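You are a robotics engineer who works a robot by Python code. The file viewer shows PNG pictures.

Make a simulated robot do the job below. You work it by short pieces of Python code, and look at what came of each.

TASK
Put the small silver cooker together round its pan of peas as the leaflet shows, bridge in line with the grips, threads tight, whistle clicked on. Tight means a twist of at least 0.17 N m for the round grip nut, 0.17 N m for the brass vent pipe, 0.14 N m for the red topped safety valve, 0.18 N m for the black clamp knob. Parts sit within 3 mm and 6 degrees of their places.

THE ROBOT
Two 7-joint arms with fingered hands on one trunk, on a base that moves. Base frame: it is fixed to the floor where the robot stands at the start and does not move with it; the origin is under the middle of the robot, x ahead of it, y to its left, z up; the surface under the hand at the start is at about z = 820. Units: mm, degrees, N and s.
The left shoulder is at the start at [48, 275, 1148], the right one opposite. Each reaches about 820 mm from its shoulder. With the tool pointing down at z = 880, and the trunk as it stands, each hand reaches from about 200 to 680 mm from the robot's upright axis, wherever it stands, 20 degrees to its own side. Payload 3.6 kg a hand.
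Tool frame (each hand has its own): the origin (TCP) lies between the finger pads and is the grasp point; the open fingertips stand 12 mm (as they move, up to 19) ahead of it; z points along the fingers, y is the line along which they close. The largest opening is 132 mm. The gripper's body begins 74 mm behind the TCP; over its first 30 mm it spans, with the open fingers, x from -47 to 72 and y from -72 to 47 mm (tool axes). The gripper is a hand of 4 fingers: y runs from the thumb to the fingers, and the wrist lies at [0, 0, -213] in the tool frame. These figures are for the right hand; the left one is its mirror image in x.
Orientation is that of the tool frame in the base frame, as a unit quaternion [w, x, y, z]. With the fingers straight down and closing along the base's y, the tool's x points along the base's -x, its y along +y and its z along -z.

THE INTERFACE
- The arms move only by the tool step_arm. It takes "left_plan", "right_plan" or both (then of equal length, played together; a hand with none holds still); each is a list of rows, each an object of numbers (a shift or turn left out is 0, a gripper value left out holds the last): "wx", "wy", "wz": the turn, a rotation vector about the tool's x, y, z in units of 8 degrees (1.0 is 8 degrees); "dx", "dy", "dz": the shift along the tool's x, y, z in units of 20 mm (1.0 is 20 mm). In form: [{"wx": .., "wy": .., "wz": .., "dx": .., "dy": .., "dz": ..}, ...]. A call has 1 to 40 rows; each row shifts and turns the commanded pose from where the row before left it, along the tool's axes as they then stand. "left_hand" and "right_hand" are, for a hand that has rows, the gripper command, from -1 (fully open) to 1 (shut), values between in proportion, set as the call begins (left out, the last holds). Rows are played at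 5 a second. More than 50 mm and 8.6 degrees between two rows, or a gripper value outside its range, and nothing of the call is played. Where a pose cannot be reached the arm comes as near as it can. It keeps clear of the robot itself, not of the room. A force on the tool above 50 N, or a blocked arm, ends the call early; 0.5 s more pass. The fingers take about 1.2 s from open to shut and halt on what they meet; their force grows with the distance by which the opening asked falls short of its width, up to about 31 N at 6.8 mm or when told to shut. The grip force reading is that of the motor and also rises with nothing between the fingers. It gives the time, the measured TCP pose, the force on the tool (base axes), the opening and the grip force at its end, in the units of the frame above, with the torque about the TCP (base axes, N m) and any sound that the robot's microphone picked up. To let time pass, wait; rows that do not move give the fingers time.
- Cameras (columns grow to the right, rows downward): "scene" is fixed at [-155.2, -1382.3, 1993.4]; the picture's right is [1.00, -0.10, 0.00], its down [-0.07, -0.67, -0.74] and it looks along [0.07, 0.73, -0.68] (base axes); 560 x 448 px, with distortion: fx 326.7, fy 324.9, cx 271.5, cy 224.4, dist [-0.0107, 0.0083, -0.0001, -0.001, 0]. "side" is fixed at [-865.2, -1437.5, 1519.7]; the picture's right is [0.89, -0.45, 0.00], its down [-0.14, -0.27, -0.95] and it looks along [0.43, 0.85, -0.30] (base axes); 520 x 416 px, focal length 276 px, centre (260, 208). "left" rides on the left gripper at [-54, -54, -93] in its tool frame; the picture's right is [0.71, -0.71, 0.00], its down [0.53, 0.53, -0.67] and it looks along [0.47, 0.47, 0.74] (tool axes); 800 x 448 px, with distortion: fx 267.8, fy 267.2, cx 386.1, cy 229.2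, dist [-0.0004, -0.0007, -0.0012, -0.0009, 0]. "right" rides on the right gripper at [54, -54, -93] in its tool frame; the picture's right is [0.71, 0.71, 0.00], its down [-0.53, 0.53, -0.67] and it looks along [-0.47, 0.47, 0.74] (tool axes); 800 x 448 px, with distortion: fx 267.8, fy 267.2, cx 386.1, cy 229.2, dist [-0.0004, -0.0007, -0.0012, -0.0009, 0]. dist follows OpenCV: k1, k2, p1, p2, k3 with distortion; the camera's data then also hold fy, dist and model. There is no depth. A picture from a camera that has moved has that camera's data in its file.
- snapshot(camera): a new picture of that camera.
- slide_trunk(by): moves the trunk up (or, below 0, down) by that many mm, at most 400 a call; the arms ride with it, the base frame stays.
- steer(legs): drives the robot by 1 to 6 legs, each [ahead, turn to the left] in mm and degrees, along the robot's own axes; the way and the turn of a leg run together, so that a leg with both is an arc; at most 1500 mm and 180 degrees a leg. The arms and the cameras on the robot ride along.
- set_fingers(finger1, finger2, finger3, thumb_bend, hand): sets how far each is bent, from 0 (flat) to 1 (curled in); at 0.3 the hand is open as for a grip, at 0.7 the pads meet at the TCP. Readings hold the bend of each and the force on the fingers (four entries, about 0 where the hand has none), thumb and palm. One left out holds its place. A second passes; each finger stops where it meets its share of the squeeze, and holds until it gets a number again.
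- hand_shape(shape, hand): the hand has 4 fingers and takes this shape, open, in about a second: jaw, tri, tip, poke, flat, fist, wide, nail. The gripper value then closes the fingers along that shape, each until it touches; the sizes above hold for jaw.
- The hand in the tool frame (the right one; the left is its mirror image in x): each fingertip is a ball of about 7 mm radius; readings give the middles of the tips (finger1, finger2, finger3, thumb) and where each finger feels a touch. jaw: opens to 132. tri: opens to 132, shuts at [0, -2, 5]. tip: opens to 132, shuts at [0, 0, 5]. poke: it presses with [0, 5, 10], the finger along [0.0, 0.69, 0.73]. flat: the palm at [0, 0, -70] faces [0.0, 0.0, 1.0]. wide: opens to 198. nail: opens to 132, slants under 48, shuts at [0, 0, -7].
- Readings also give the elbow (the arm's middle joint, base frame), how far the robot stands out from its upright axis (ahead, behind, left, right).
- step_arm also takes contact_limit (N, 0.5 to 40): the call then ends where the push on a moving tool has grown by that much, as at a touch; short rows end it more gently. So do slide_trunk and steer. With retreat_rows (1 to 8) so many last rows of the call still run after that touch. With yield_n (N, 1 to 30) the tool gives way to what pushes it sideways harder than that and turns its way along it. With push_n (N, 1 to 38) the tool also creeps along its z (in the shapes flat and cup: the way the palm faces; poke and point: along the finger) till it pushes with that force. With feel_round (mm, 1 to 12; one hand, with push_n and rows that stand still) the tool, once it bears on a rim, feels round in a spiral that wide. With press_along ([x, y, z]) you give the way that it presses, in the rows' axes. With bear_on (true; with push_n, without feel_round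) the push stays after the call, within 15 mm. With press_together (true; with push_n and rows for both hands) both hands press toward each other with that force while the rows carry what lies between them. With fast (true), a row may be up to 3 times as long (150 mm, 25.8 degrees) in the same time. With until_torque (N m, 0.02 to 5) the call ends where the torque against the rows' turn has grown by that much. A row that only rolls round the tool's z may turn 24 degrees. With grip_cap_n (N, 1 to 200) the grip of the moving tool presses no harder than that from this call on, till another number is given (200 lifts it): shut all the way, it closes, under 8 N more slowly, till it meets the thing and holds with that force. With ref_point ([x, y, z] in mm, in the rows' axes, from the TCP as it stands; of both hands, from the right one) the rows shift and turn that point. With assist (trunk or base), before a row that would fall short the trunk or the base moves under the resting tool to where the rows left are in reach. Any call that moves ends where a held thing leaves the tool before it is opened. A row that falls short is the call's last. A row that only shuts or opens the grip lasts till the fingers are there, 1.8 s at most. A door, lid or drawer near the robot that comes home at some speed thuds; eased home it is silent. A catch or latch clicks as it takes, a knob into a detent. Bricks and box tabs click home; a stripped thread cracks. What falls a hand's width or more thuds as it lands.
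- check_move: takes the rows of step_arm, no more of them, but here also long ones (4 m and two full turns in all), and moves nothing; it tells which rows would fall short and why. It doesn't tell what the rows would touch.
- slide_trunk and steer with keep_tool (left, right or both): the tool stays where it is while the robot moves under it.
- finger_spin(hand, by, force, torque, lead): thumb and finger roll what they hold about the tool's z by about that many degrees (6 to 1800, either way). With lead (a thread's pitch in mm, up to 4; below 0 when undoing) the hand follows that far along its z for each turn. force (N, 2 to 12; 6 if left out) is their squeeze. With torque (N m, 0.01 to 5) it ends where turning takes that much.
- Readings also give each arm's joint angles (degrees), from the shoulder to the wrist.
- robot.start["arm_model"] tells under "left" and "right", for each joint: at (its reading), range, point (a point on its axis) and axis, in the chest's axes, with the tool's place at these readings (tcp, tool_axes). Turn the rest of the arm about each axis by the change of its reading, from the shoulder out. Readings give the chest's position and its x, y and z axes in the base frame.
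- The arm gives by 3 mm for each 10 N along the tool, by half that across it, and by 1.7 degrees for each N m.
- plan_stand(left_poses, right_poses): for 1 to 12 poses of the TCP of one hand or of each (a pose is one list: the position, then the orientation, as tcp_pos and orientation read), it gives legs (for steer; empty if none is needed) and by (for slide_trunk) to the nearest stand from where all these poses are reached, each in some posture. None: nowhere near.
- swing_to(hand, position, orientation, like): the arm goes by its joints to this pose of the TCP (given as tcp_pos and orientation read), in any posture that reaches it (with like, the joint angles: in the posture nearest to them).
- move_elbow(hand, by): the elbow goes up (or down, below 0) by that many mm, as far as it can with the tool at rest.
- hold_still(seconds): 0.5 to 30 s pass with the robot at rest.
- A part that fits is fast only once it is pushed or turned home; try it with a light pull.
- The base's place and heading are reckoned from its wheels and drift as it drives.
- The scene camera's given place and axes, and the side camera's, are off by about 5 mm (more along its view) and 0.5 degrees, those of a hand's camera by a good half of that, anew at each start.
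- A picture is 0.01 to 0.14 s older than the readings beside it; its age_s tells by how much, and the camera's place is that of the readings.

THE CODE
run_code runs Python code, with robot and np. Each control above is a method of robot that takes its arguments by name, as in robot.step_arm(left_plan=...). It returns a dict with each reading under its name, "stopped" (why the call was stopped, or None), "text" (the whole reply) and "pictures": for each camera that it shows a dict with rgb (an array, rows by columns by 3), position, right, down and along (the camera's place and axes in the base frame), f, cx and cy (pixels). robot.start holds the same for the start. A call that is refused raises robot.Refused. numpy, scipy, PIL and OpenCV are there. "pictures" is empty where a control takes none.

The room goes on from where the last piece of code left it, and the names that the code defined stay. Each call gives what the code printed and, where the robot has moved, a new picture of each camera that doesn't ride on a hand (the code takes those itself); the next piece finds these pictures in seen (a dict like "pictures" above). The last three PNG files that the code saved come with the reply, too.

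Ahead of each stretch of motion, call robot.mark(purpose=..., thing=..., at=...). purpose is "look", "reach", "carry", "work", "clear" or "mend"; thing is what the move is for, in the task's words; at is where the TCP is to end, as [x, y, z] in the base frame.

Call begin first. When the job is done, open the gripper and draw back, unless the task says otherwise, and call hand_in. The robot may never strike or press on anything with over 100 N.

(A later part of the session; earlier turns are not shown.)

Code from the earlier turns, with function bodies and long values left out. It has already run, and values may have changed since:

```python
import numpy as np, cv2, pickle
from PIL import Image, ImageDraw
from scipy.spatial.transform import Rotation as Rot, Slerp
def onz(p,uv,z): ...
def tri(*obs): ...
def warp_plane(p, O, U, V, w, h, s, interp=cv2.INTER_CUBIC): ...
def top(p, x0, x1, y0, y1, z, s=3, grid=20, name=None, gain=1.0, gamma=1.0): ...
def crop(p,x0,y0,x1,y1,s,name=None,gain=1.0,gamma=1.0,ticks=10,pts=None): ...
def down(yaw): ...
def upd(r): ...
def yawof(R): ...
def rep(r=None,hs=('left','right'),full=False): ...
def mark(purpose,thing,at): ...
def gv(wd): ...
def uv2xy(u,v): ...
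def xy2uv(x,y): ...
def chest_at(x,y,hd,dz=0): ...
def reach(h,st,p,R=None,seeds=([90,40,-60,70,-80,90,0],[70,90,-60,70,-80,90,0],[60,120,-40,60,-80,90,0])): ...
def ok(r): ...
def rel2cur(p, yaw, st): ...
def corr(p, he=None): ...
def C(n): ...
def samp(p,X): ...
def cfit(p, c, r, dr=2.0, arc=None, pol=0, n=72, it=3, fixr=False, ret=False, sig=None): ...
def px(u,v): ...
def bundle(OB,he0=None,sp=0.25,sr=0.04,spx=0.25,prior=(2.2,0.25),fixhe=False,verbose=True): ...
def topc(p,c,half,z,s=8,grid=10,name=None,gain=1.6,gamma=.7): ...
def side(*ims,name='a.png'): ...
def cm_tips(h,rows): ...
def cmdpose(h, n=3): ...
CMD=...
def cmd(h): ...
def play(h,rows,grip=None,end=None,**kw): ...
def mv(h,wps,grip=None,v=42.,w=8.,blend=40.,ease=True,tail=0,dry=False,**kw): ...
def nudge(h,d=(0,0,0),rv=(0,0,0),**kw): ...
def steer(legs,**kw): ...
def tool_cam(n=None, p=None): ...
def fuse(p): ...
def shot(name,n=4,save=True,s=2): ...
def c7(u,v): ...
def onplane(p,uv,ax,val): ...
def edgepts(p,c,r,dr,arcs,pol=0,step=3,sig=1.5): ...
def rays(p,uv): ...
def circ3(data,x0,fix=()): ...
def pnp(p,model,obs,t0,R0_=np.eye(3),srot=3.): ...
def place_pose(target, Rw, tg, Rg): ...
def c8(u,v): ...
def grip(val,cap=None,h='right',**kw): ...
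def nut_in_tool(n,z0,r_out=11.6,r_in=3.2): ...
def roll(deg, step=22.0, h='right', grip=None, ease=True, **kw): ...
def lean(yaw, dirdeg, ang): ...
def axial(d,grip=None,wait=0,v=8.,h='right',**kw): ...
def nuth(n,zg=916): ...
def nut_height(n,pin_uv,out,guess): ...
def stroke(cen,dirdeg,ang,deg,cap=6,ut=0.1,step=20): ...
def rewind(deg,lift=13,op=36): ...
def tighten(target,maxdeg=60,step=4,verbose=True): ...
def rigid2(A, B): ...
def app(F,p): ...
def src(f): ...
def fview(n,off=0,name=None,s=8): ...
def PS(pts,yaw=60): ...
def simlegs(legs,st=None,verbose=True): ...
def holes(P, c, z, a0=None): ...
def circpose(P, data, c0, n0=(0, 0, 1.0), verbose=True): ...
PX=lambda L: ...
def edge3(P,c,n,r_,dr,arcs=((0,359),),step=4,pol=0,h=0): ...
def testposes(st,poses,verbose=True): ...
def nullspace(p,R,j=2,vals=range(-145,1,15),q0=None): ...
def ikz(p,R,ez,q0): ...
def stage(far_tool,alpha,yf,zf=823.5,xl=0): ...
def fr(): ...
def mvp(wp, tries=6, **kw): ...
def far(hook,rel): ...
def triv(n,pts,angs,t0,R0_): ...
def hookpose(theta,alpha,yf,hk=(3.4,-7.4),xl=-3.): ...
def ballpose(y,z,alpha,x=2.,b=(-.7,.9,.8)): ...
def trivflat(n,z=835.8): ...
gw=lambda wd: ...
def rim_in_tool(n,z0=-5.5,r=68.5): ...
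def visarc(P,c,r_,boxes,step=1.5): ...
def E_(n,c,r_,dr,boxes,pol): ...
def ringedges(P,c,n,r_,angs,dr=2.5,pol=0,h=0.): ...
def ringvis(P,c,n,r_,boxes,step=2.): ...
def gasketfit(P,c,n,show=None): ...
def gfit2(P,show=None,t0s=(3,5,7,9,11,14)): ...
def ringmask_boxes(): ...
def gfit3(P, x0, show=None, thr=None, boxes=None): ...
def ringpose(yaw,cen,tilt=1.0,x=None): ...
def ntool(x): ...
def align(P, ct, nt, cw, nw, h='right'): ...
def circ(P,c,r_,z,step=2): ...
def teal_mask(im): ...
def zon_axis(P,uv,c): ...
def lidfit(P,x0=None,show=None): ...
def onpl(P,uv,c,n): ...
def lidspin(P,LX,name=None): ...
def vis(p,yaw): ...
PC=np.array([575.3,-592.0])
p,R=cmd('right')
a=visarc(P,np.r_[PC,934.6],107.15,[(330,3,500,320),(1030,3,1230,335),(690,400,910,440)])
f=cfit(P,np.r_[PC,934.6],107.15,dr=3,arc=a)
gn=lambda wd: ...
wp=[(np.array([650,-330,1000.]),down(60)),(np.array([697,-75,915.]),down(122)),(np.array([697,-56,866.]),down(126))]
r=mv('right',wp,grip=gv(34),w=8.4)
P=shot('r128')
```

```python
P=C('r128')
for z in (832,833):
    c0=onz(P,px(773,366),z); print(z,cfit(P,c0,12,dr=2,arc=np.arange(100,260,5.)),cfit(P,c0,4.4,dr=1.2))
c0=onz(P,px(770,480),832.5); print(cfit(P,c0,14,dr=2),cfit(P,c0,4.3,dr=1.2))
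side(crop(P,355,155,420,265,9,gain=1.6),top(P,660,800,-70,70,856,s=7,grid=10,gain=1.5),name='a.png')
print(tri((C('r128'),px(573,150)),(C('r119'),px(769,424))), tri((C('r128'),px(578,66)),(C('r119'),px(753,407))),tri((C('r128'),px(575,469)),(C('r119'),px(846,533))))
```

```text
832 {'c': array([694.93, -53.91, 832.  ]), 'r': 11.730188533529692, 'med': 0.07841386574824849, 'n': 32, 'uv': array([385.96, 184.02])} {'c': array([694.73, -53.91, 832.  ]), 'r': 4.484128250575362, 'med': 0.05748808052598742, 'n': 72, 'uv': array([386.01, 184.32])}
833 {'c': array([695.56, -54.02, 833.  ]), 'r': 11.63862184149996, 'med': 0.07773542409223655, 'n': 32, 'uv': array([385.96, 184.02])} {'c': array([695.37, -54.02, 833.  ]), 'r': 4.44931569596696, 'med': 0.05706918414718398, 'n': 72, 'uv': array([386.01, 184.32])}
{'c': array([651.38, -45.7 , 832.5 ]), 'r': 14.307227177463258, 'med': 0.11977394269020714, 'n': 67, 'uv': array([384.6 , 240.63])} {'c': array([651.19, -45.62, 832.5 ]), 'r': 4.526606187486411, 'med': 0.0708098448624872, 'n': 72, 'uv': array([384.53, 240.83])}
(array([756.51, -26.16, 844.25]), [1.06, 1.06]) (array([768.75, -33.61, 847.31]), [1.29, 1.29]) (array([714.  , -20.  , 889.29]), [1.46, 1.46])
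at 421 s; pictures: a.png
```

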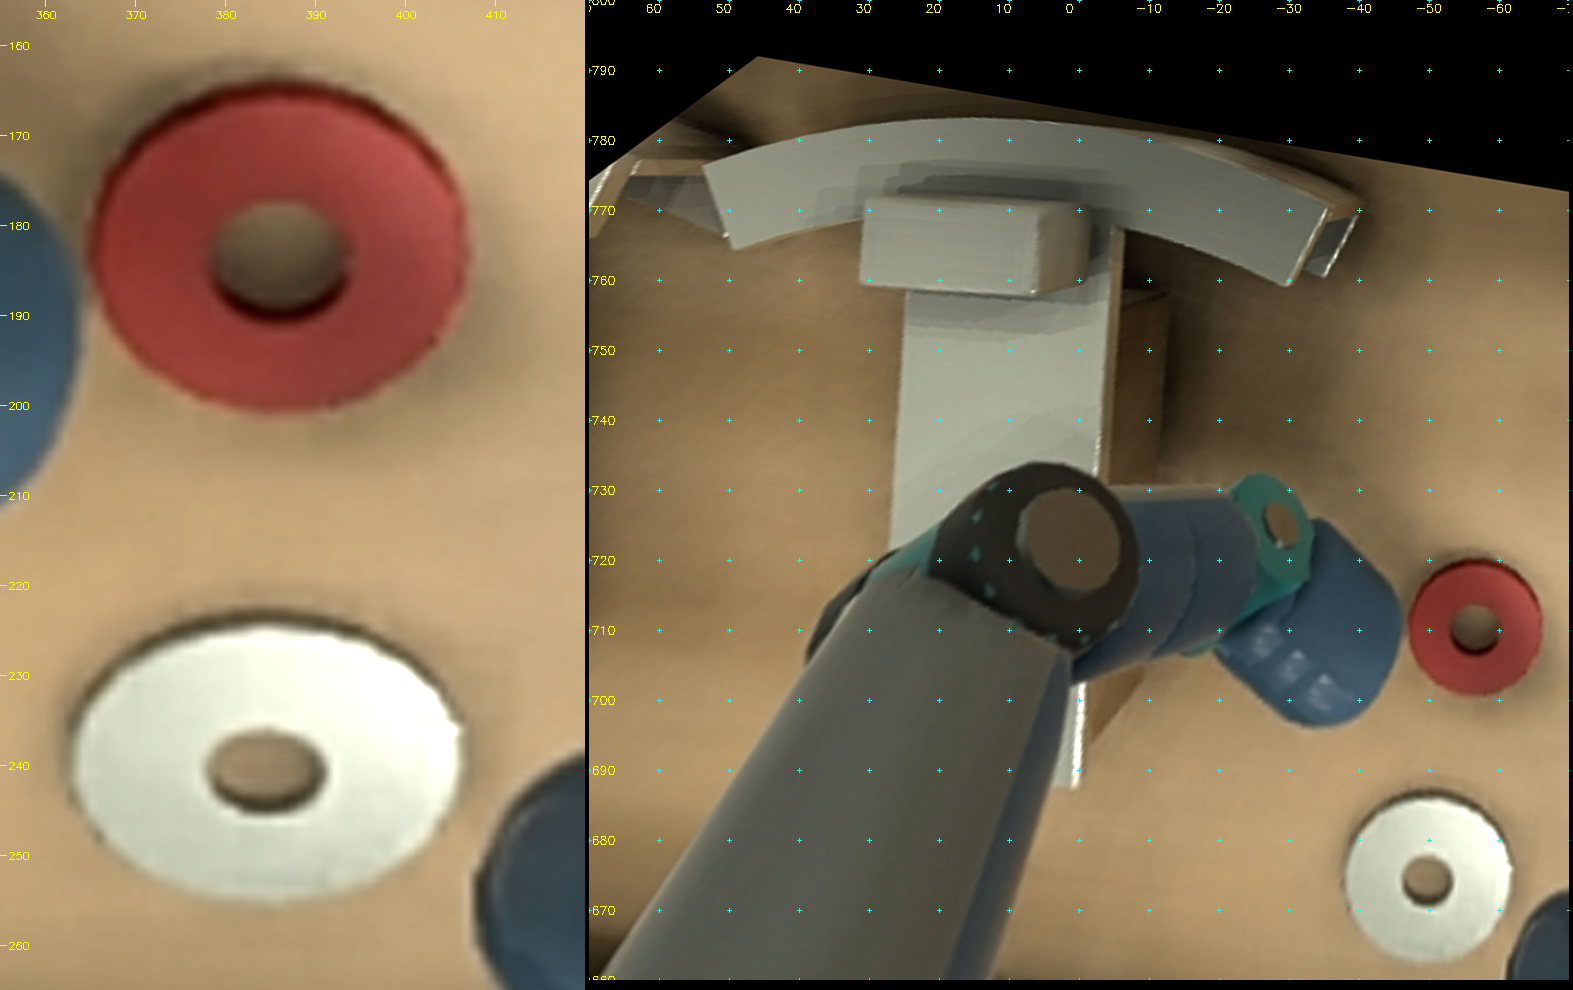

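```python
P=C('r128'); p,R=cmd('right'); off=p-P['tp'][0]; print(off)
SE=np.array([695.3,-54.0,832.7]); t=np.r_[SE[:2]+off[:2]*0.5,835.]
r=mv('right',[(t,down(126))],v=14); rep(r,'right')
r=mv('right',[(t-[0,0,7],down(126))],v=2.5,ease=False,contact_limit=2.5); rep(r,'right'); fr()
P=shot('r129',save=False); crop(P,340,170,450,280,8,name='a.png',gain=1.7)
```

```text
[-1.22 -0.4  -0.5 ]
   -> off target by [ 0.91 -0.5   1.2 ] [ 0.21  0.41 -0.16]
stopped: None t 422.3
right p [695.6 -54.7 836.2] yaw 125.8 z [-0.007, 0.004, -1.0] F [0.1, 0.2, 0.7] T [0.02, 0.03, 0.0] w 34.7 g 0.1 nail ff [0.0, 0.0, 0.0, 0.0, 0.1, 0.0] q [65.0, 54.2, -63.4, 87.8, -99.5, 85.8, 33.1]
   right joints allow a turn about the tool's z of : [140.0, -200.0]
   -> off target by [1.21 0.7  2.1 ] [ 0.21  0.41 -0.26]
stopped: None t 423.2
right p [695.9 -53.5 830.1] yaw 125.7 z [-0.007, 0.004, -1.0] F [-0.2, -0.6, 1.9] T [0.03, -0.02, 0.0] w 34.8 g 0.2 nail ff [0.0, 0.3, 0.0, 0.0, 1.7, 0.0] q [64.6, 53.8, -63.7, 87.4, -100.0, 85.2, 33.0]
   right_touch : [None, [2.0, 19.9, 0.2], None, [0.0, -22.8, 0.1]]
   right joints allow a turn about the tool's z of : [140.0, -200.0]
   tips [[94.9, -0.5, -8.0], [-0.7, 24.2, -7.4], [-95.3, 0.9, -8.0], [0.7, -23.7, -6.4]] [0.06, 0.64, 0.06, 0.54] 
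   touch [None, [2.0, 19.9, 0.2], None, [0.0, -22.8, 0.1]]
at 423 s; pictures: scene, side, a.png
```

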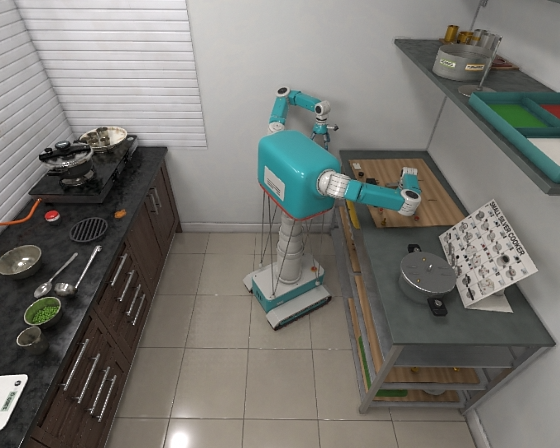

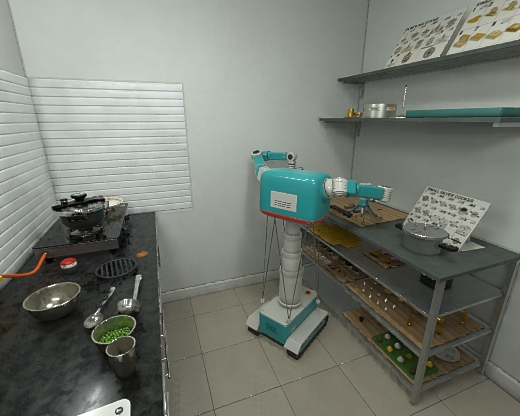

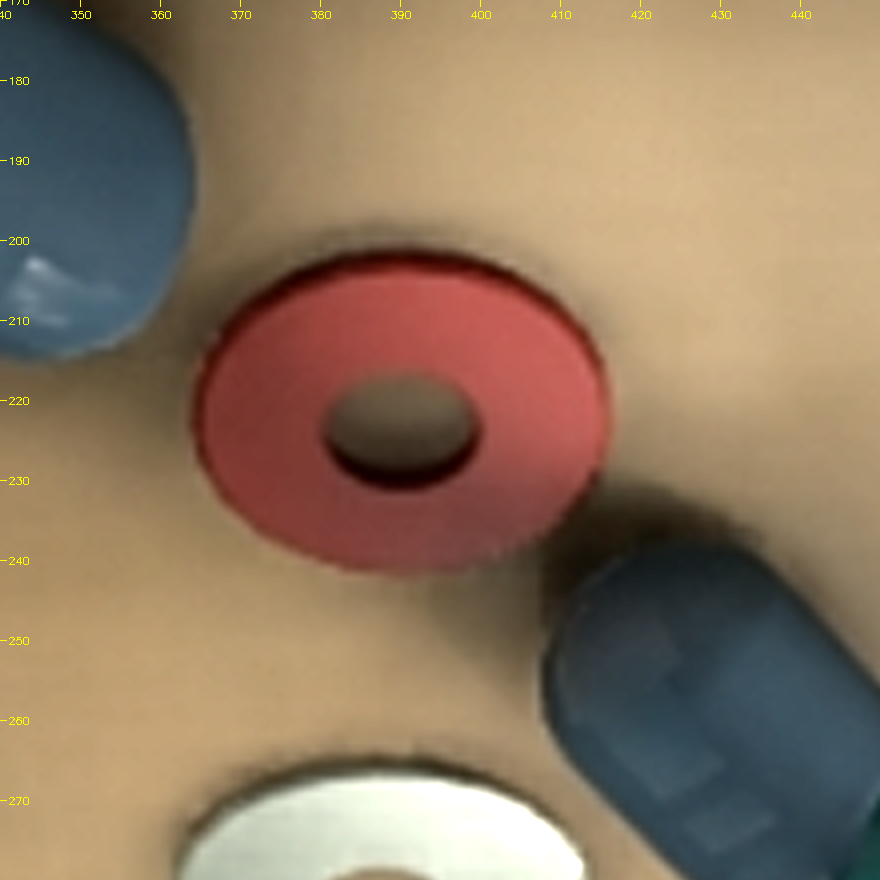

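```python
r=upd(robot.step_arm(right_plan=[dict(dx=0.)],right_hand=1.0,grip_cap_n=5,push_n=3)); CMD.pop('right',None); rep(r,'right'); fr()
mark('carry','red seal washer',[584,-532,935])
r=axial(-24,v=8); rep(r,'right'); fr()
P=shot('r130',save=False); crop(P,340,170,450,280,8,name='a.png',gain=1.7)
```

```text
stopped: None t 423.9
right p [695.7 -53.4 829.7] yaw 125.8 z [-0.007, 0.004, -1.0] F [0.1, 0.2, 1.7] T [-0.01, -0.02, -0.01] w 22.9 g 0.0 nail ff [0.1, 0.9, 0.0, 0.0, 1.2, 0.0] q [64.6, 53.8, -63.7, 87.4, -100.0, 85.2, 32.9]
   right_touch : [None, [0.0, 16.2, -1.8], None, [0.5, -17.9, -0.9]]
   right joints allow a turn about the tool's z of : [140.0, -200.0]
   tips [[94.9, -0.5, -8.0], [-0.2, 16.3, -7.1], [-95.3, 0.9, -8.0], [0.5, -18.2, -7.5]] [0.06, 0.7, 0.06, 0.57] 
   touch [None, [0.0, 16.2, -1.8], None, [0.5, -17.9, -0.9]]
stopped: None t 425.0
right p [695.4 -56.1 852.6] yaw 125.7 z [-0.007, 0.004, -1.0] F [0.4, 0.1, -0.1] T [-0.01, -0.01, 0.02] w 16.6 g 4.7 nail ff [0.0, 4.6, 0.1, 0.1, 4.6, 0.0] q [66.2, 55.1, -62.7, 88.8, -98.3, 87.4, 33.4]
   right_touch : [None, [-0.8, 9.0, -1.1], None, [-1.2, -13.5, 0.1]]
   right joints allow a turn about the tool's z of : [140.0, -200.0]
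   tips [[87.5, 0.0, -2.3], [0.5, 14.3, -7.7], [-87.8, 0.1, -2.0], [-0.1, -17.0, -6.0]] [0.14, 0.71, 0.14, 0.58] 
   touch [None, [-0.8, 9.0, -1.1], None, [-1.2, -13.5, 0.1]]
at 425 s; pictures: scene, side, a.png
```

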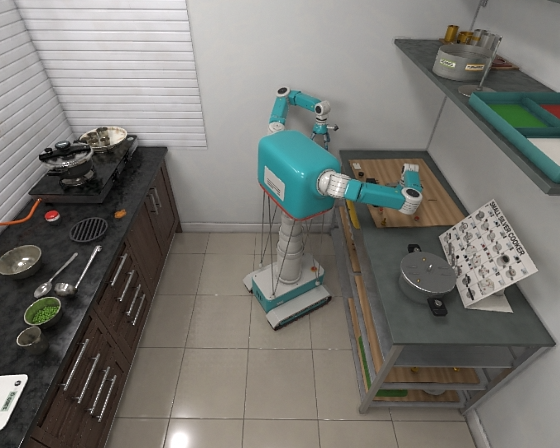

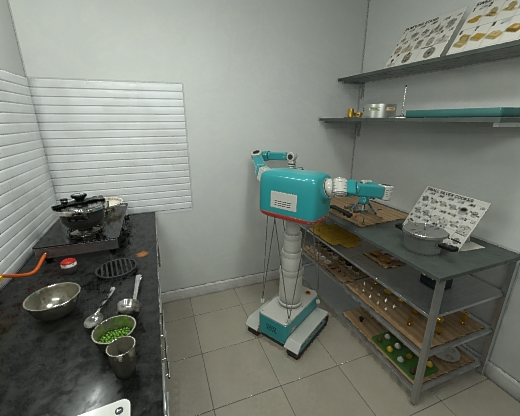

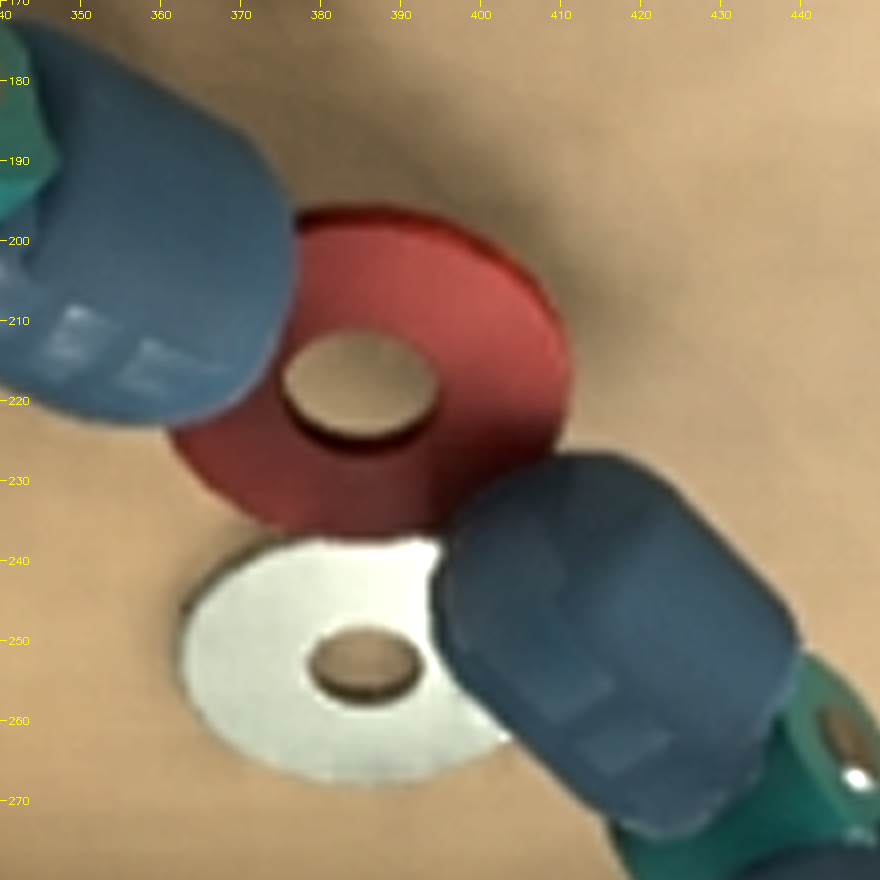

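```python
r=axial(-16,grip=gv(10),v=4); rep(r,'right'); fr()
P=shot('r131',save=False); crop(P,340,170,450,280,8,name='a.png',gain=1.7)
```

```text
stopped: None t 426.1
right p [695.5 -53.9 869.1] yaw 125.7 z [-0.007, 0.004, -1.0] F [-0.6, 0.0, 0.4] T [0.01, 0.03, 0.0] w 16.6 g 5.0 nail ff [0.0, 4.6, 0.0, 0.1, 4.6, 0.1] q [67.6, 55.6, -62.0, 89.2, -97.2, 89.0, 33.7]
   right_touch : [None, [-0.3, 9.3, -1.4], None, [-0.4, -13.3, -1.1]]
   right joints allow a turn about the tool's z of : [140.0, -200.0]
   tips [[79.7, 0.0, 2.4], [0.5, 14.3, -7.7], [-80.2, 0.1, 1.5], [-0.3, -17.5, -7.4]] [0.22, 0.71, 0.22, 0.58] 
   touch [None, [-0.3, 9.3, -1.4], None, [-0.4, -13.3, -1.1]]
at 426 s; pictures: scene, side, a.png
```

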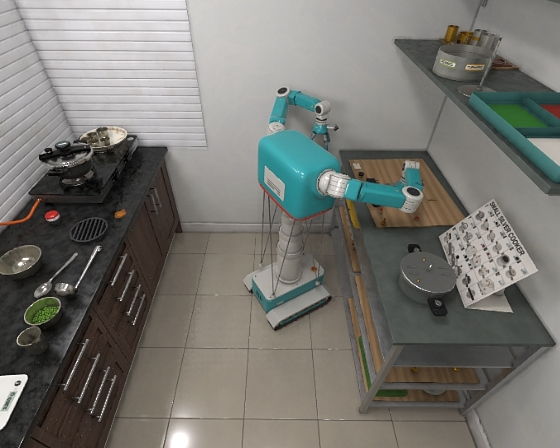

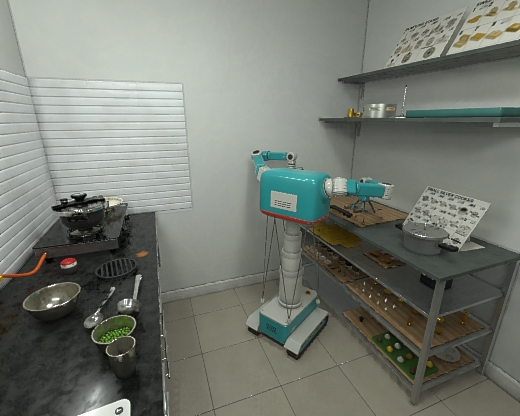

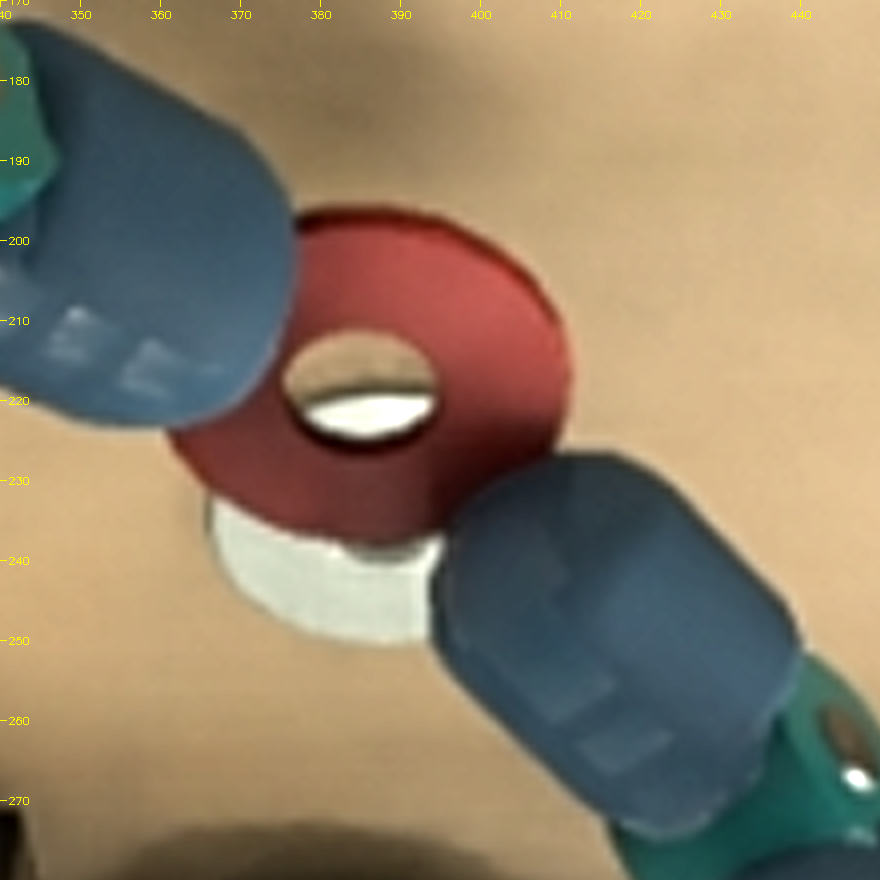

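```python
T=tool_cam('r131')
def tfit(T,uv,z,r_,dr=1.,**k):
    c0=onz(T,uv,z); return cfit(T,c0,r_,dr=dr,**k)
for z in (-1.5,-2,-2.5,-3):
    f=tfit(T,(385,218.9),z,4.5,dr=.8,pol=-1,arc=np.arange(-120,30,6.)); c=f['c']
    g=cfit(T,c,11.7,dr=1.2,arc=np.r_[np.arange(30,55,4.),np.arange(135,200,4.)],pol=1); print(z,c,round(f['r'],2),g['c'],round(g['r'],2))
im=warp_plane(T,[-16,-18,-2.2],[1,0,0],[0,1,0],32,32,25)
for x in range(-15,16,5):
    for y in range(-15,15,5): cv2.drawMarker(im,((x+16)*25,(y+18)*25),(0,255,255),cv2.MARKER_CROSS,9,1)
cv2.drawMarker(im,(16*25,18*25),(255,255,0),cv2.MARKER_CROSS,21,2); Image.fromarray(np.clip(im*1.6,0,255).astype(np.uint8)).save('a.png')
VS=np.array([583.9,-532.1,934.6])
Rv=down(42)@Rot.from_rotvec([0,np.radians(6),0]).as_matrix(); print(Rv@[77,0,11],Rv@[-77,0,11])
wp=[(np.array([690,-90,960.]),down(118)),(np.array([630,-380,1000.]),down(65)),(VS+[0,0,50],Rv),(VS+[0,0,24],Rv)]
mv('right',wp,dry=True)
```

```text
-1.5 [-0.25 -1.87 -1.5 ] 4.34 [-0.21 -1.42 -1.5 ] 11.62
-2 [ 0.05 -2.17 -2.  ] 4.32 [ 0.09 -1.72 -2.  ] 11.56
-2.5 [ 0.35 -2.46 -2.5 ] 4.3 [ 0.38 -2.01 -2.5 ] 11.5
-3 [ 0.65 -2.75 -3.  ] 4.27 [ 0.68 -2.3  -3.  ] 11.44
[-57.76 -52.01  -2.89] [ 56.05  50.47 -18.99]
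15 rows every row is in reach
right fingertips at the last pose, as now bent (base frame): [[524.0, -585.0, 965.0], [575.0, -521.0, 966.0], [643.0, -479.0, 948.0], [596.0, -544.0, 966.0]]
at 426 s; pictures: scene, side, a.png
```

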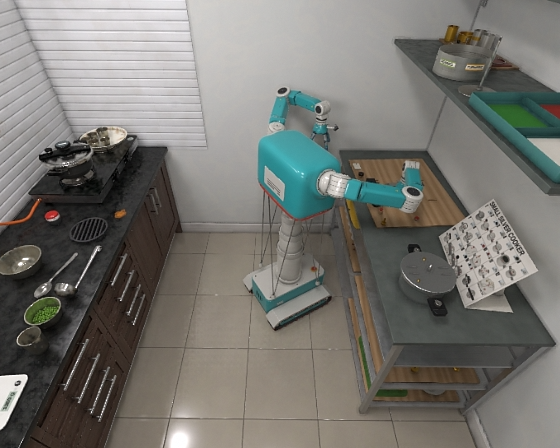

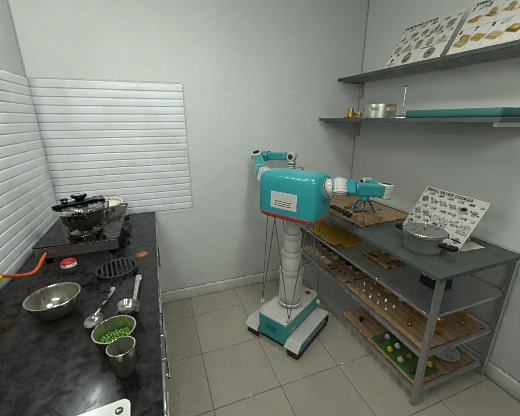

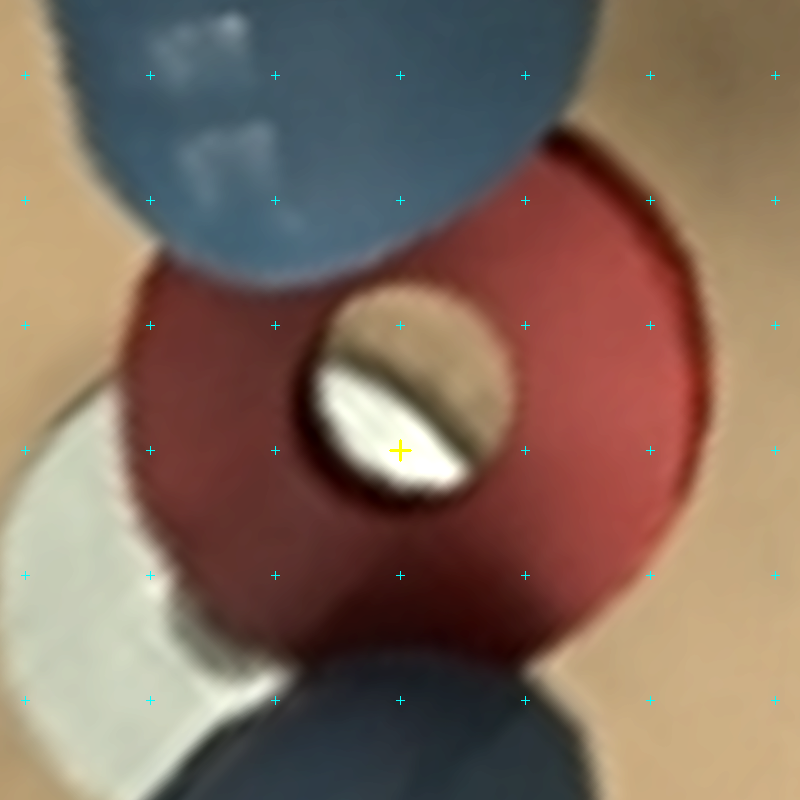

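```python
SX=np.array([0.1,-2.1,-0.3])
wp=[(np.array([690,-90,960.]),down(118)),(np.array([630,-380,1000.]),down(65)),(VS+[0,0,50]-Rv@SX,Rv),(VS+[0,0,23]-Rv@SX,Rv)]
r=mv('right',wp,v=36,w=7.5); rep(r,'right'); fr()
P=shot('r132'); crop(P,340,160,450,280,8,name='a.png',gain=1.4)
```

```text
-> off target by [ 1.15 -0.31  0.21] [0.05 0.16 0.23]
stopped: None t 430.1
right p [ 583.7 -530.8  957.5] yaw 42.2 z [-0.08, -0.069, -0.994] F [0.0, 0.9, 0.2] T [-0.01, 0.02, 0.02] w 16.2 g 5.0 nail ff [0.0, 4.7, 0.1, 0.0, 4.7, 0.0] q [44.2, 127.2, -72.4, 97.9, -63.0, 70.1, 52.2]
   right_touch : [None, [-1.0, 10.2, -0.6], None, [-1.5, -13.0, -1.5]]
   right joints allow a turn about the tool's z of : [120.0, -220.0]
   tips [[78.8, 0.6, 2.0], [0.0, 13.6, -5.1], [-79.8, 0.3, 1.7], [-0.2, -15.8, -7.1]] [0.24, 0.71, 0.24, 0.58] 
   touch [None, [-1.0, 10.2, -0.6], None, [-1.5, -13.0, -1.5]]
at 430 s; pictures: scene, side, r132.png, a.png
```

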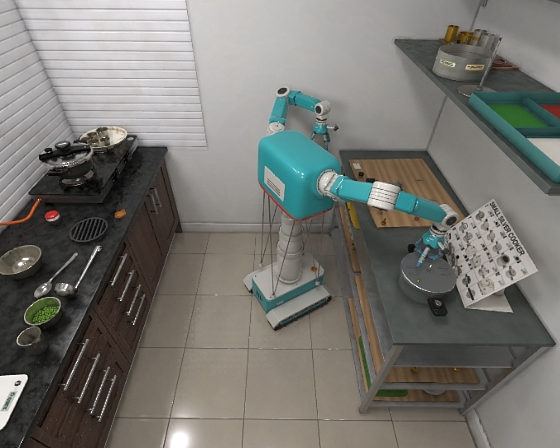

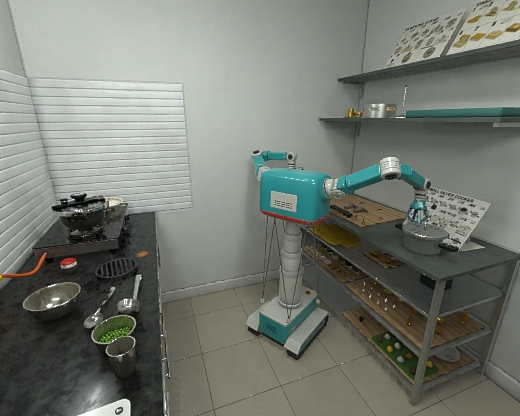

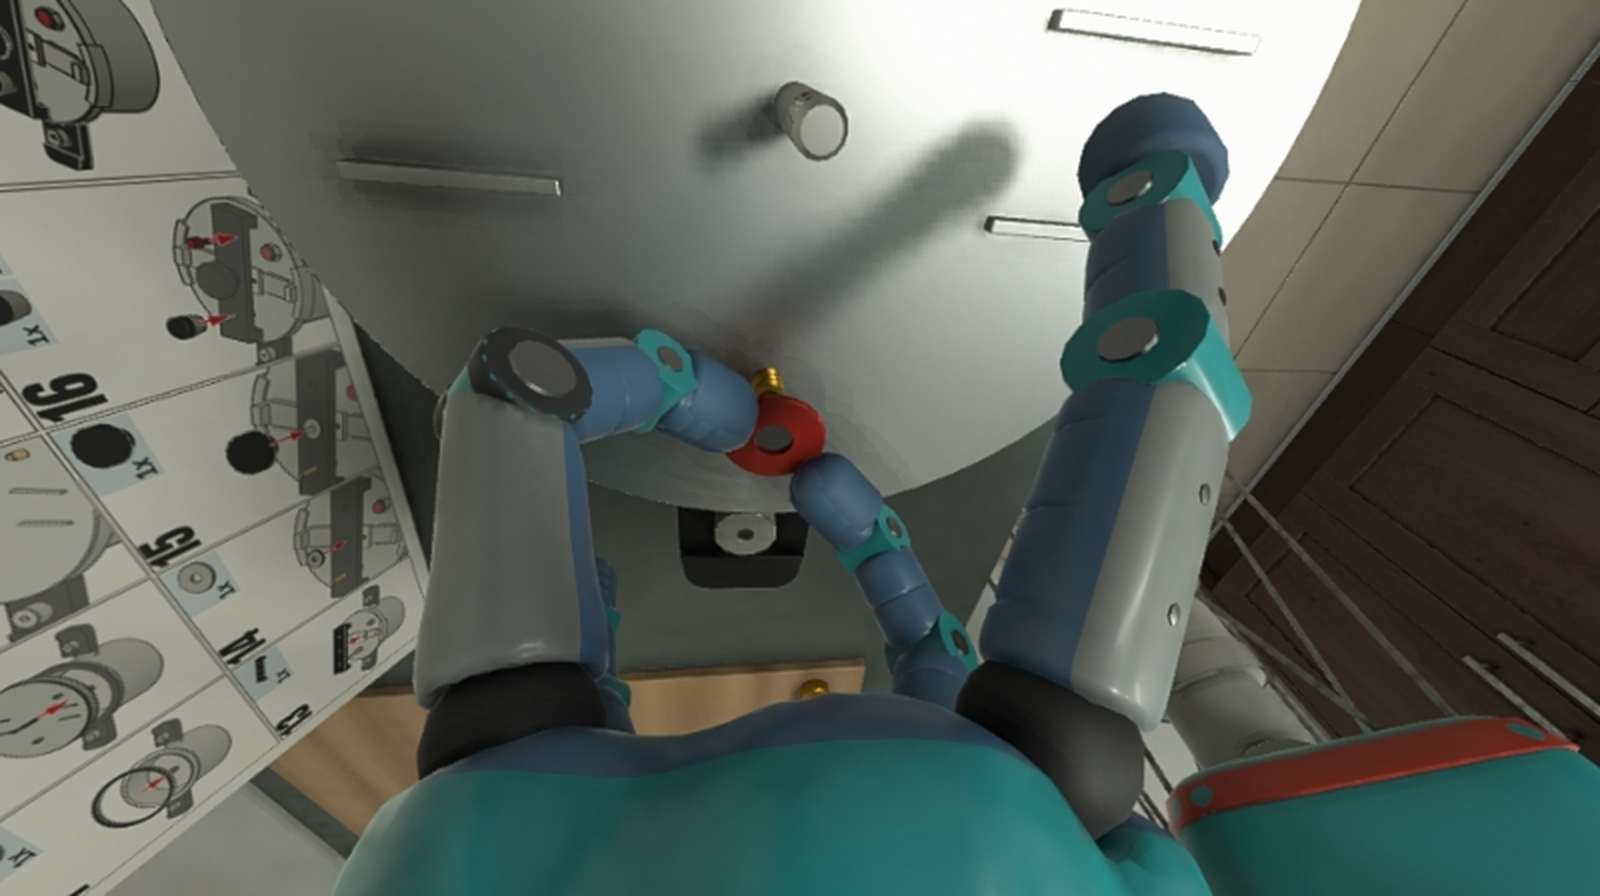

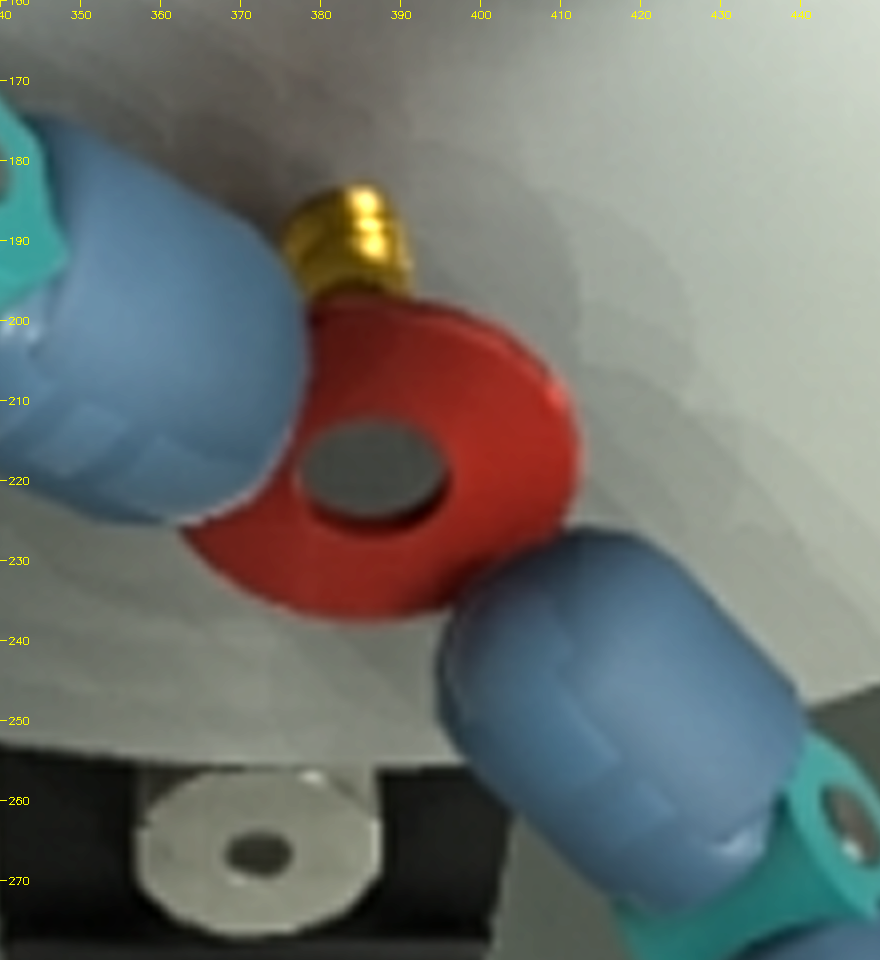

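```python
P=C('r132'); p,R=P['tp']
c=p+R@np.array([0.3,-1.4,-2]); n=-R[:,2]
def colorch(P,w): 
    Q=dict(P); Q['f32']=(P['f32']*np.array(w)).sum(2); return Q
Q=colorch(P,[1,-1,0])
for dr in (1.5,1,.8):
    ao=ringvis(P,c,n,11.65,[(726,455,790,480)],step=5); ai=ringvis(P,c,n,4.4,[(750,420,800,437)],step=10)
    ao2=ringvis(P,c,n,11.65,[(812,432,830,450)],step=5)
    uo=ringedges(Q,c,n,11.65,np.r_[ao,ao2],dr,-1); ui=ringedges(Q,c,n,4.4,ai,dr,1)
    ai2=ringvis(P,c,n,4.4,[(758,445,792,460)],step=10); ui2=ringedges(colorch(P,[1,0,0]),c,n,4.4,ai2,.6,1)
    c,n=circpose(P,[(11.65,0,uo),(4.4,0,np.vstack([ui,ui2]))],c,n)
print(R.T@(c-p),R.T@n)
for z in (934,935,936):
    a=visarc(P,np.r_[PC,z],107.15,[(150,3,440,390),(1230,3,1370,240),(600,480,790,520),(890,420,1050,500)]); f=cfit(P,np.r_[574.8,-592.2,z],107.15,dr=3,arc=a)
    print(z,f['c'],round(f['r'],2),'stud',onz(P,px(797,103),z),onz(P,px(821,132),z+37),'stub',onz(P,(383.0,189.3),z))
pts=np.vstack([uo,ui,ui2,circ(P,[583.9,-532.1],4,934.6,15),circ(P,[583.9,-532.1],4,943.3,15)])
side(crop(P,355,175,420,245,13,gain=1.4,pts=pts),crop(P,375,30,440,100,13,gain=1.1,pts=np.vstack([circ(P,[574.8,-592.2],4,934.6,15),circ(P,[574.8,-592.2],4,971.6,15)])),name='a.png')
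```

```text
c [ 584.11 -530.3   958.29] n [0.04 0.11 0.99] tilt 7.1 toward 69 res 0.31
   c [ 584.15 -530.49  958.56] n [0.05 0.12 0.99] tilt 7.4 toward 67 res 0.36
   c [ 584.15 -530.48  958.53] n [0.05 0.12 0.99] tilt 7.5 toward 68 res 0.37
[-0.28 -0.73 -1.14] [-0.01  0.06 -1.  ]
934 [ 575.04 -591.73  934.  ] 107.61 stud [ 574.37 -592.03  934.  ] [ 575.17 -591.43  971.  ] stub [ 584.05 -532.47  934.  ]
935 [ 575.14 -591.82  935.  ] 106.74 stud [ 574.48 -592.11  935.  ] [ 575.32 -591.55  972.  ] stub [ 584.08 -533.03  935.  ]
936 [ 575.25 -591.9   936.  ] 105.86 stud [ 574.59 -592.19  936.  ] [ 575.46 -591.67  973.  ] stub [ 584.11 -533.6   936.  ]
at 430 s; pictures: a.png
```

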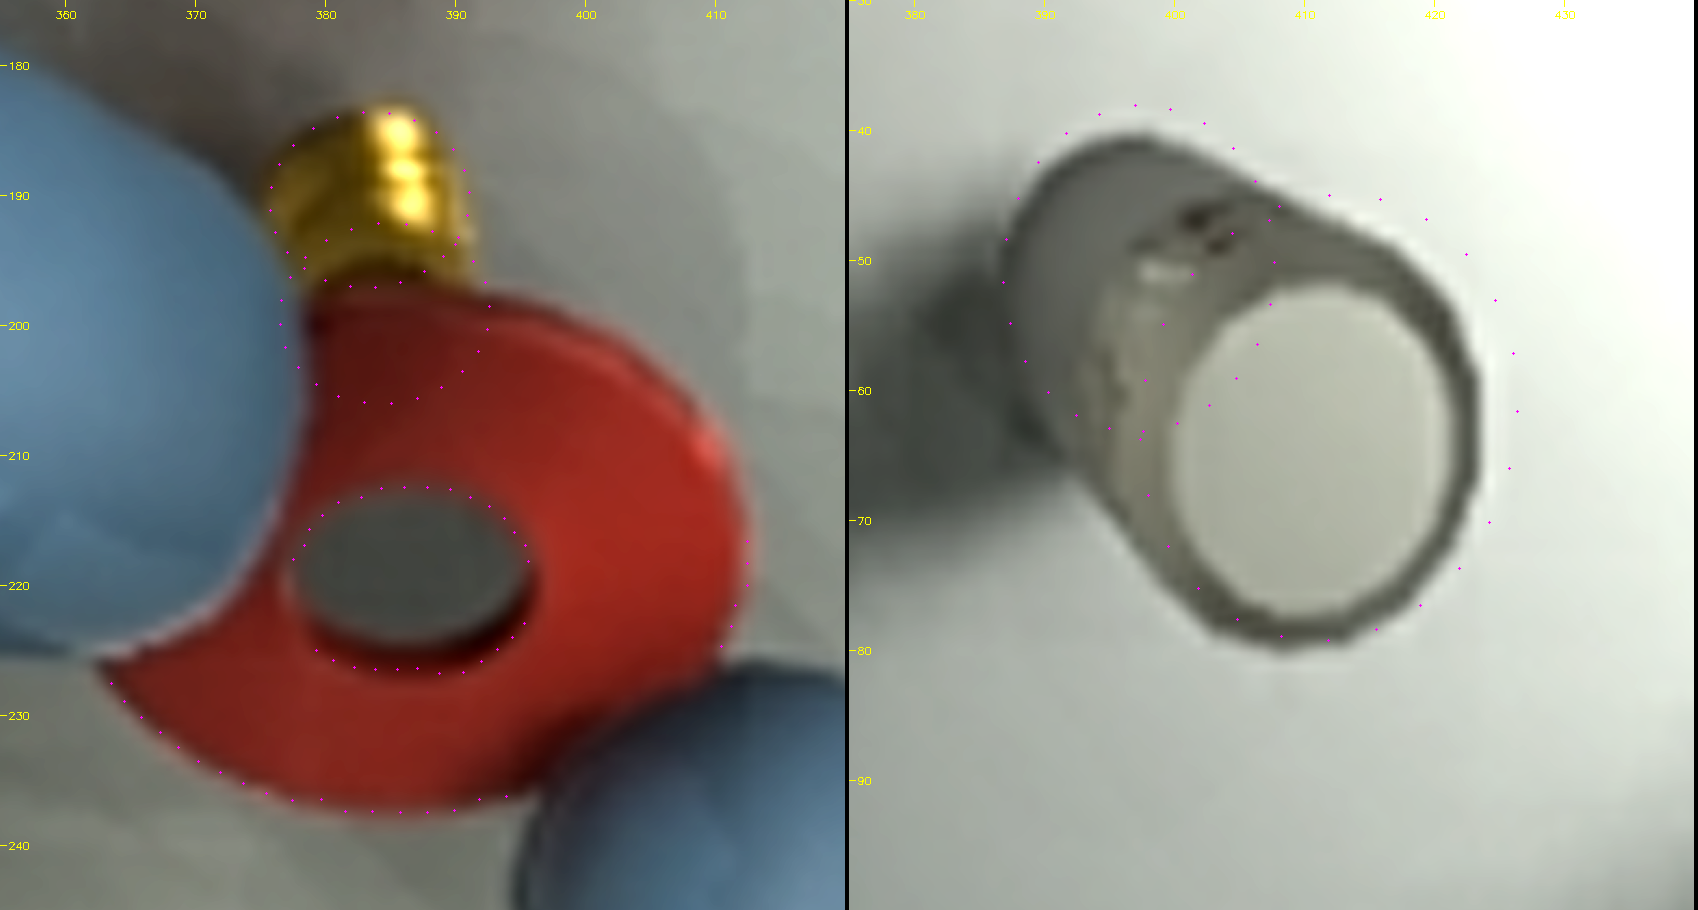

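```python
VS=np.array([584.0,-531.9,934.6])
SXt=np.array([-0.1,-1.05,-1.5]); SN=np.array([-0.01,0.06,-1.]); SN/=np.linalg.norm(SN)
xd=down(42)[:,0]; nw=np.array([0,0,1.])-np.radians(4)*xd
P=C('r132'); p,R=align(P,SXt+[0,0,1.],SN,np.r_[VS[:2],947.],nw); print(p,R[:,2],R@[79,0,9],R@[-79,0,9])
r=mv('right',[(p,R)],v=5,w=2); rep(r,'right')
P=shot('r133',save=False); p,R=P['tp']; print(p+R@(SXt+[0,0,1.]))
pts=np.vstack([circ(P,VS,4,934.6,15),circ(P,VS,4,943.3,15)])
side(crop(P,355,175,420,245,13,gain=1.4,pts=pts),crop(P,375,20,440,90,13,gain=1.1,pts=np.vstack([circ(P,[575,-591.7],4,934.6,15),circ(P,[575,-591.7],4,971.2,15)])),name='a.png')
```

```text
[ 582.37 -531.48  946.43] [-0.08  0.   -1.  ] [-59.31 -52.78  -4.37] [ 57.84  52.85 -13.57]
   -> off target by [-0.07 -0.72 -0.33] [ 0.14  0.12 -0.22]
stopped: None t 431.3
right p [ 582.3 -532.2  946.1] yaw 41.7 z [-0.084, 0.007, -0.996] F [-0.1, 0.3, 0.3] T [0.0, 0.01, 0.02] w 16.3 g 5.0 nail ff [0.0, 4.8, 0.1, 0.1, 4.7, 0.0] q [44.6, 126.2, -75.6, 95.2, -58.0, 68.8, 47.6]
   right_touch : [None, [-0.3, 10.0, -0.4], None, [-1.5, -12.5, -1.3]]
   right joints allow a turn about the tool's z of : [130.0, -220.0]
[ 583.28 -532.51  946.77]
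at 431 s; pictures: scene, side, a.png
```

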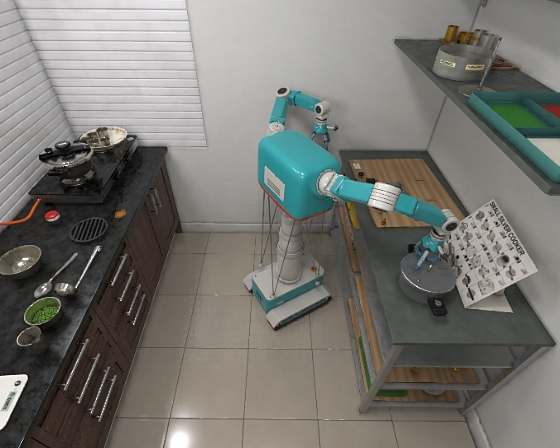

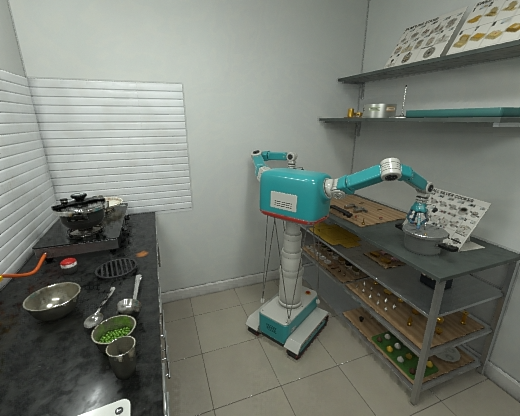

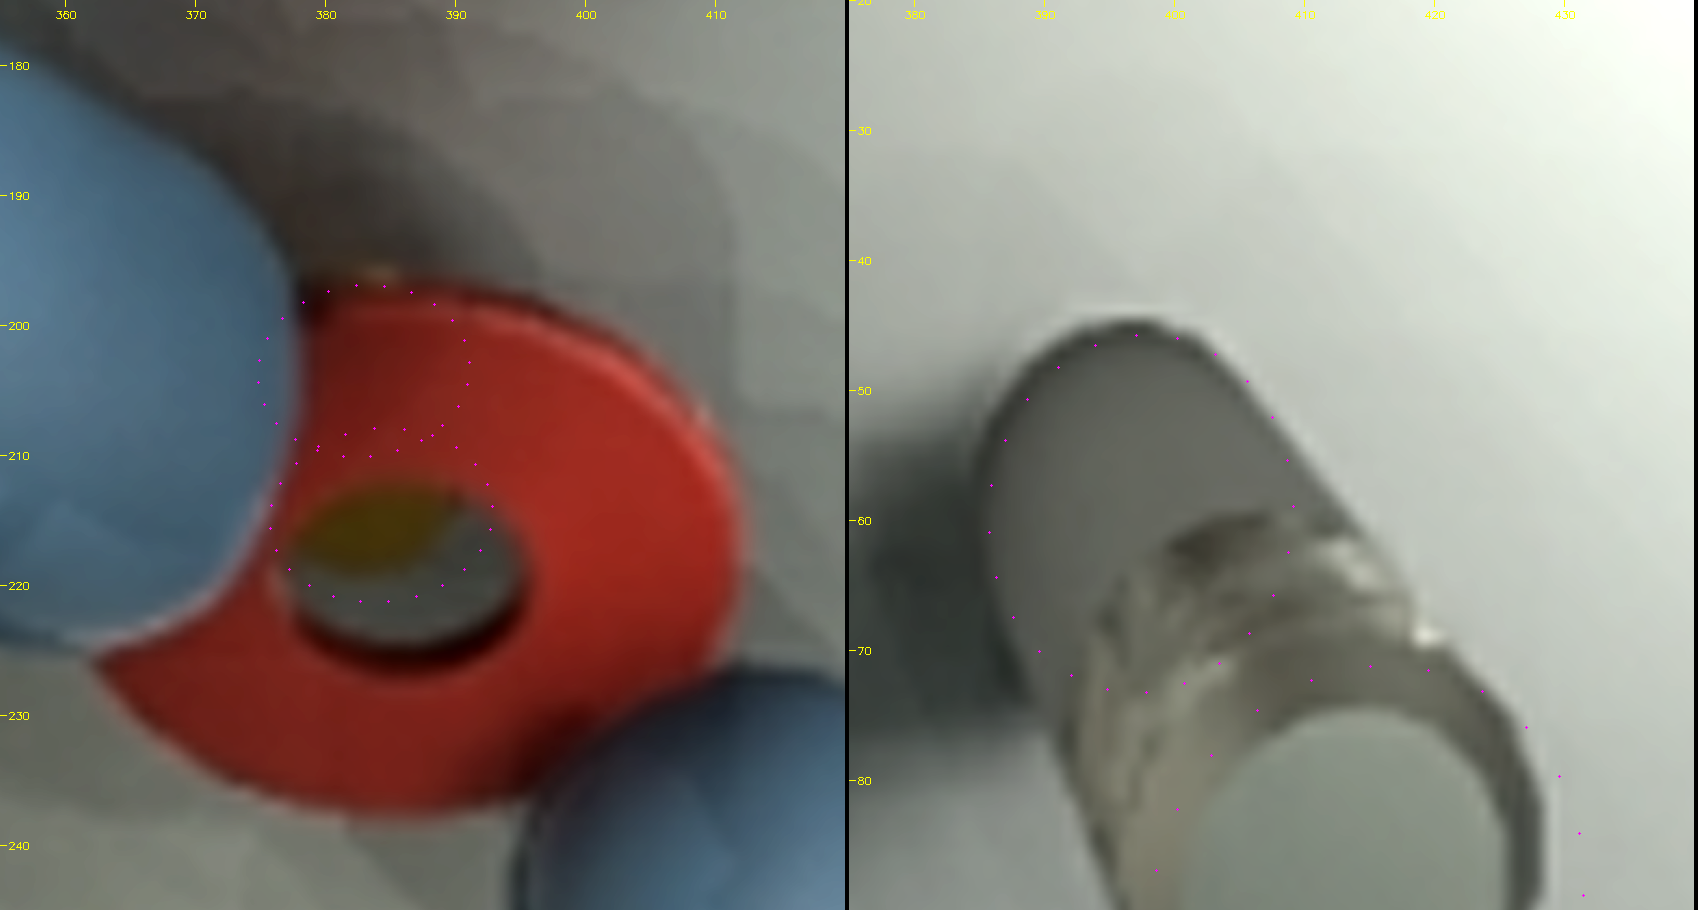

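```python
p,R=cmd('right'); d=np.array([1.0,0.15,0])
r=mv('right',[(p+d+[0,0,-1.5],R),(p+d+[0,0,-7.5],R)],v=1.8,blend=.5,ease=False,contact_limit=1.5); rep(r,'right'); fr()
P=shot('r134',save=False); p,R=P['tp']; print(p+R@(SXt+[0,0,1.]))
crop(P,345,175,430,255,11,gain=1.4,name='a.png')
```

```text
-> off target by [-0.37  1.13  4.27] [ 0.14  0.12 -0.22]
stopped: stopped in row 4 (right hand): the force on the tool changed by as much as was asked; the commanded pose now lies on the row's line, as far along as the tool got t 432.5
right p [ 583.  -530.2  943.2] yaw 41.7 z [-0.084, 0.007, -0.996] F [-0.2, -0.4, -0.2] T [0.02, -0.01, -0.01] w 16.3 g 5.0 nail ff [0.0, 4.2, 0.1, 0.1, 4.9, 0.0] q [44.4, 125.9, -75.7, 95.2, -58.2, 68.4, 47.8]
   right_touch : [None, [-1.1, 10.1, -0.8], None, [-1.0, -12.6, -0.9]]
   right joints allow a turn about the tool's z of : [130.0, -220.0]
   stopped in row 4 (right hand) : the force on the tool changed by as much as was asked; the commanded pose now lies on the row's line, as far along as the tool got
   tips [[78.8, 0.6, 2.0], [-0.1, 14.2, -7.2], [-79.8, 0.3, 1.7], [-0.2, -15.8, -7.1]] [0.24, 0.71, 0.24, 0.58] 
   touch [None, [-1.1, 10.1, -0.8], None, [-1.0, -12.6, -0.9]]
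[ 584.24 -531.98  943.73]
at 433 s; pictures: scene, side, a.png
```

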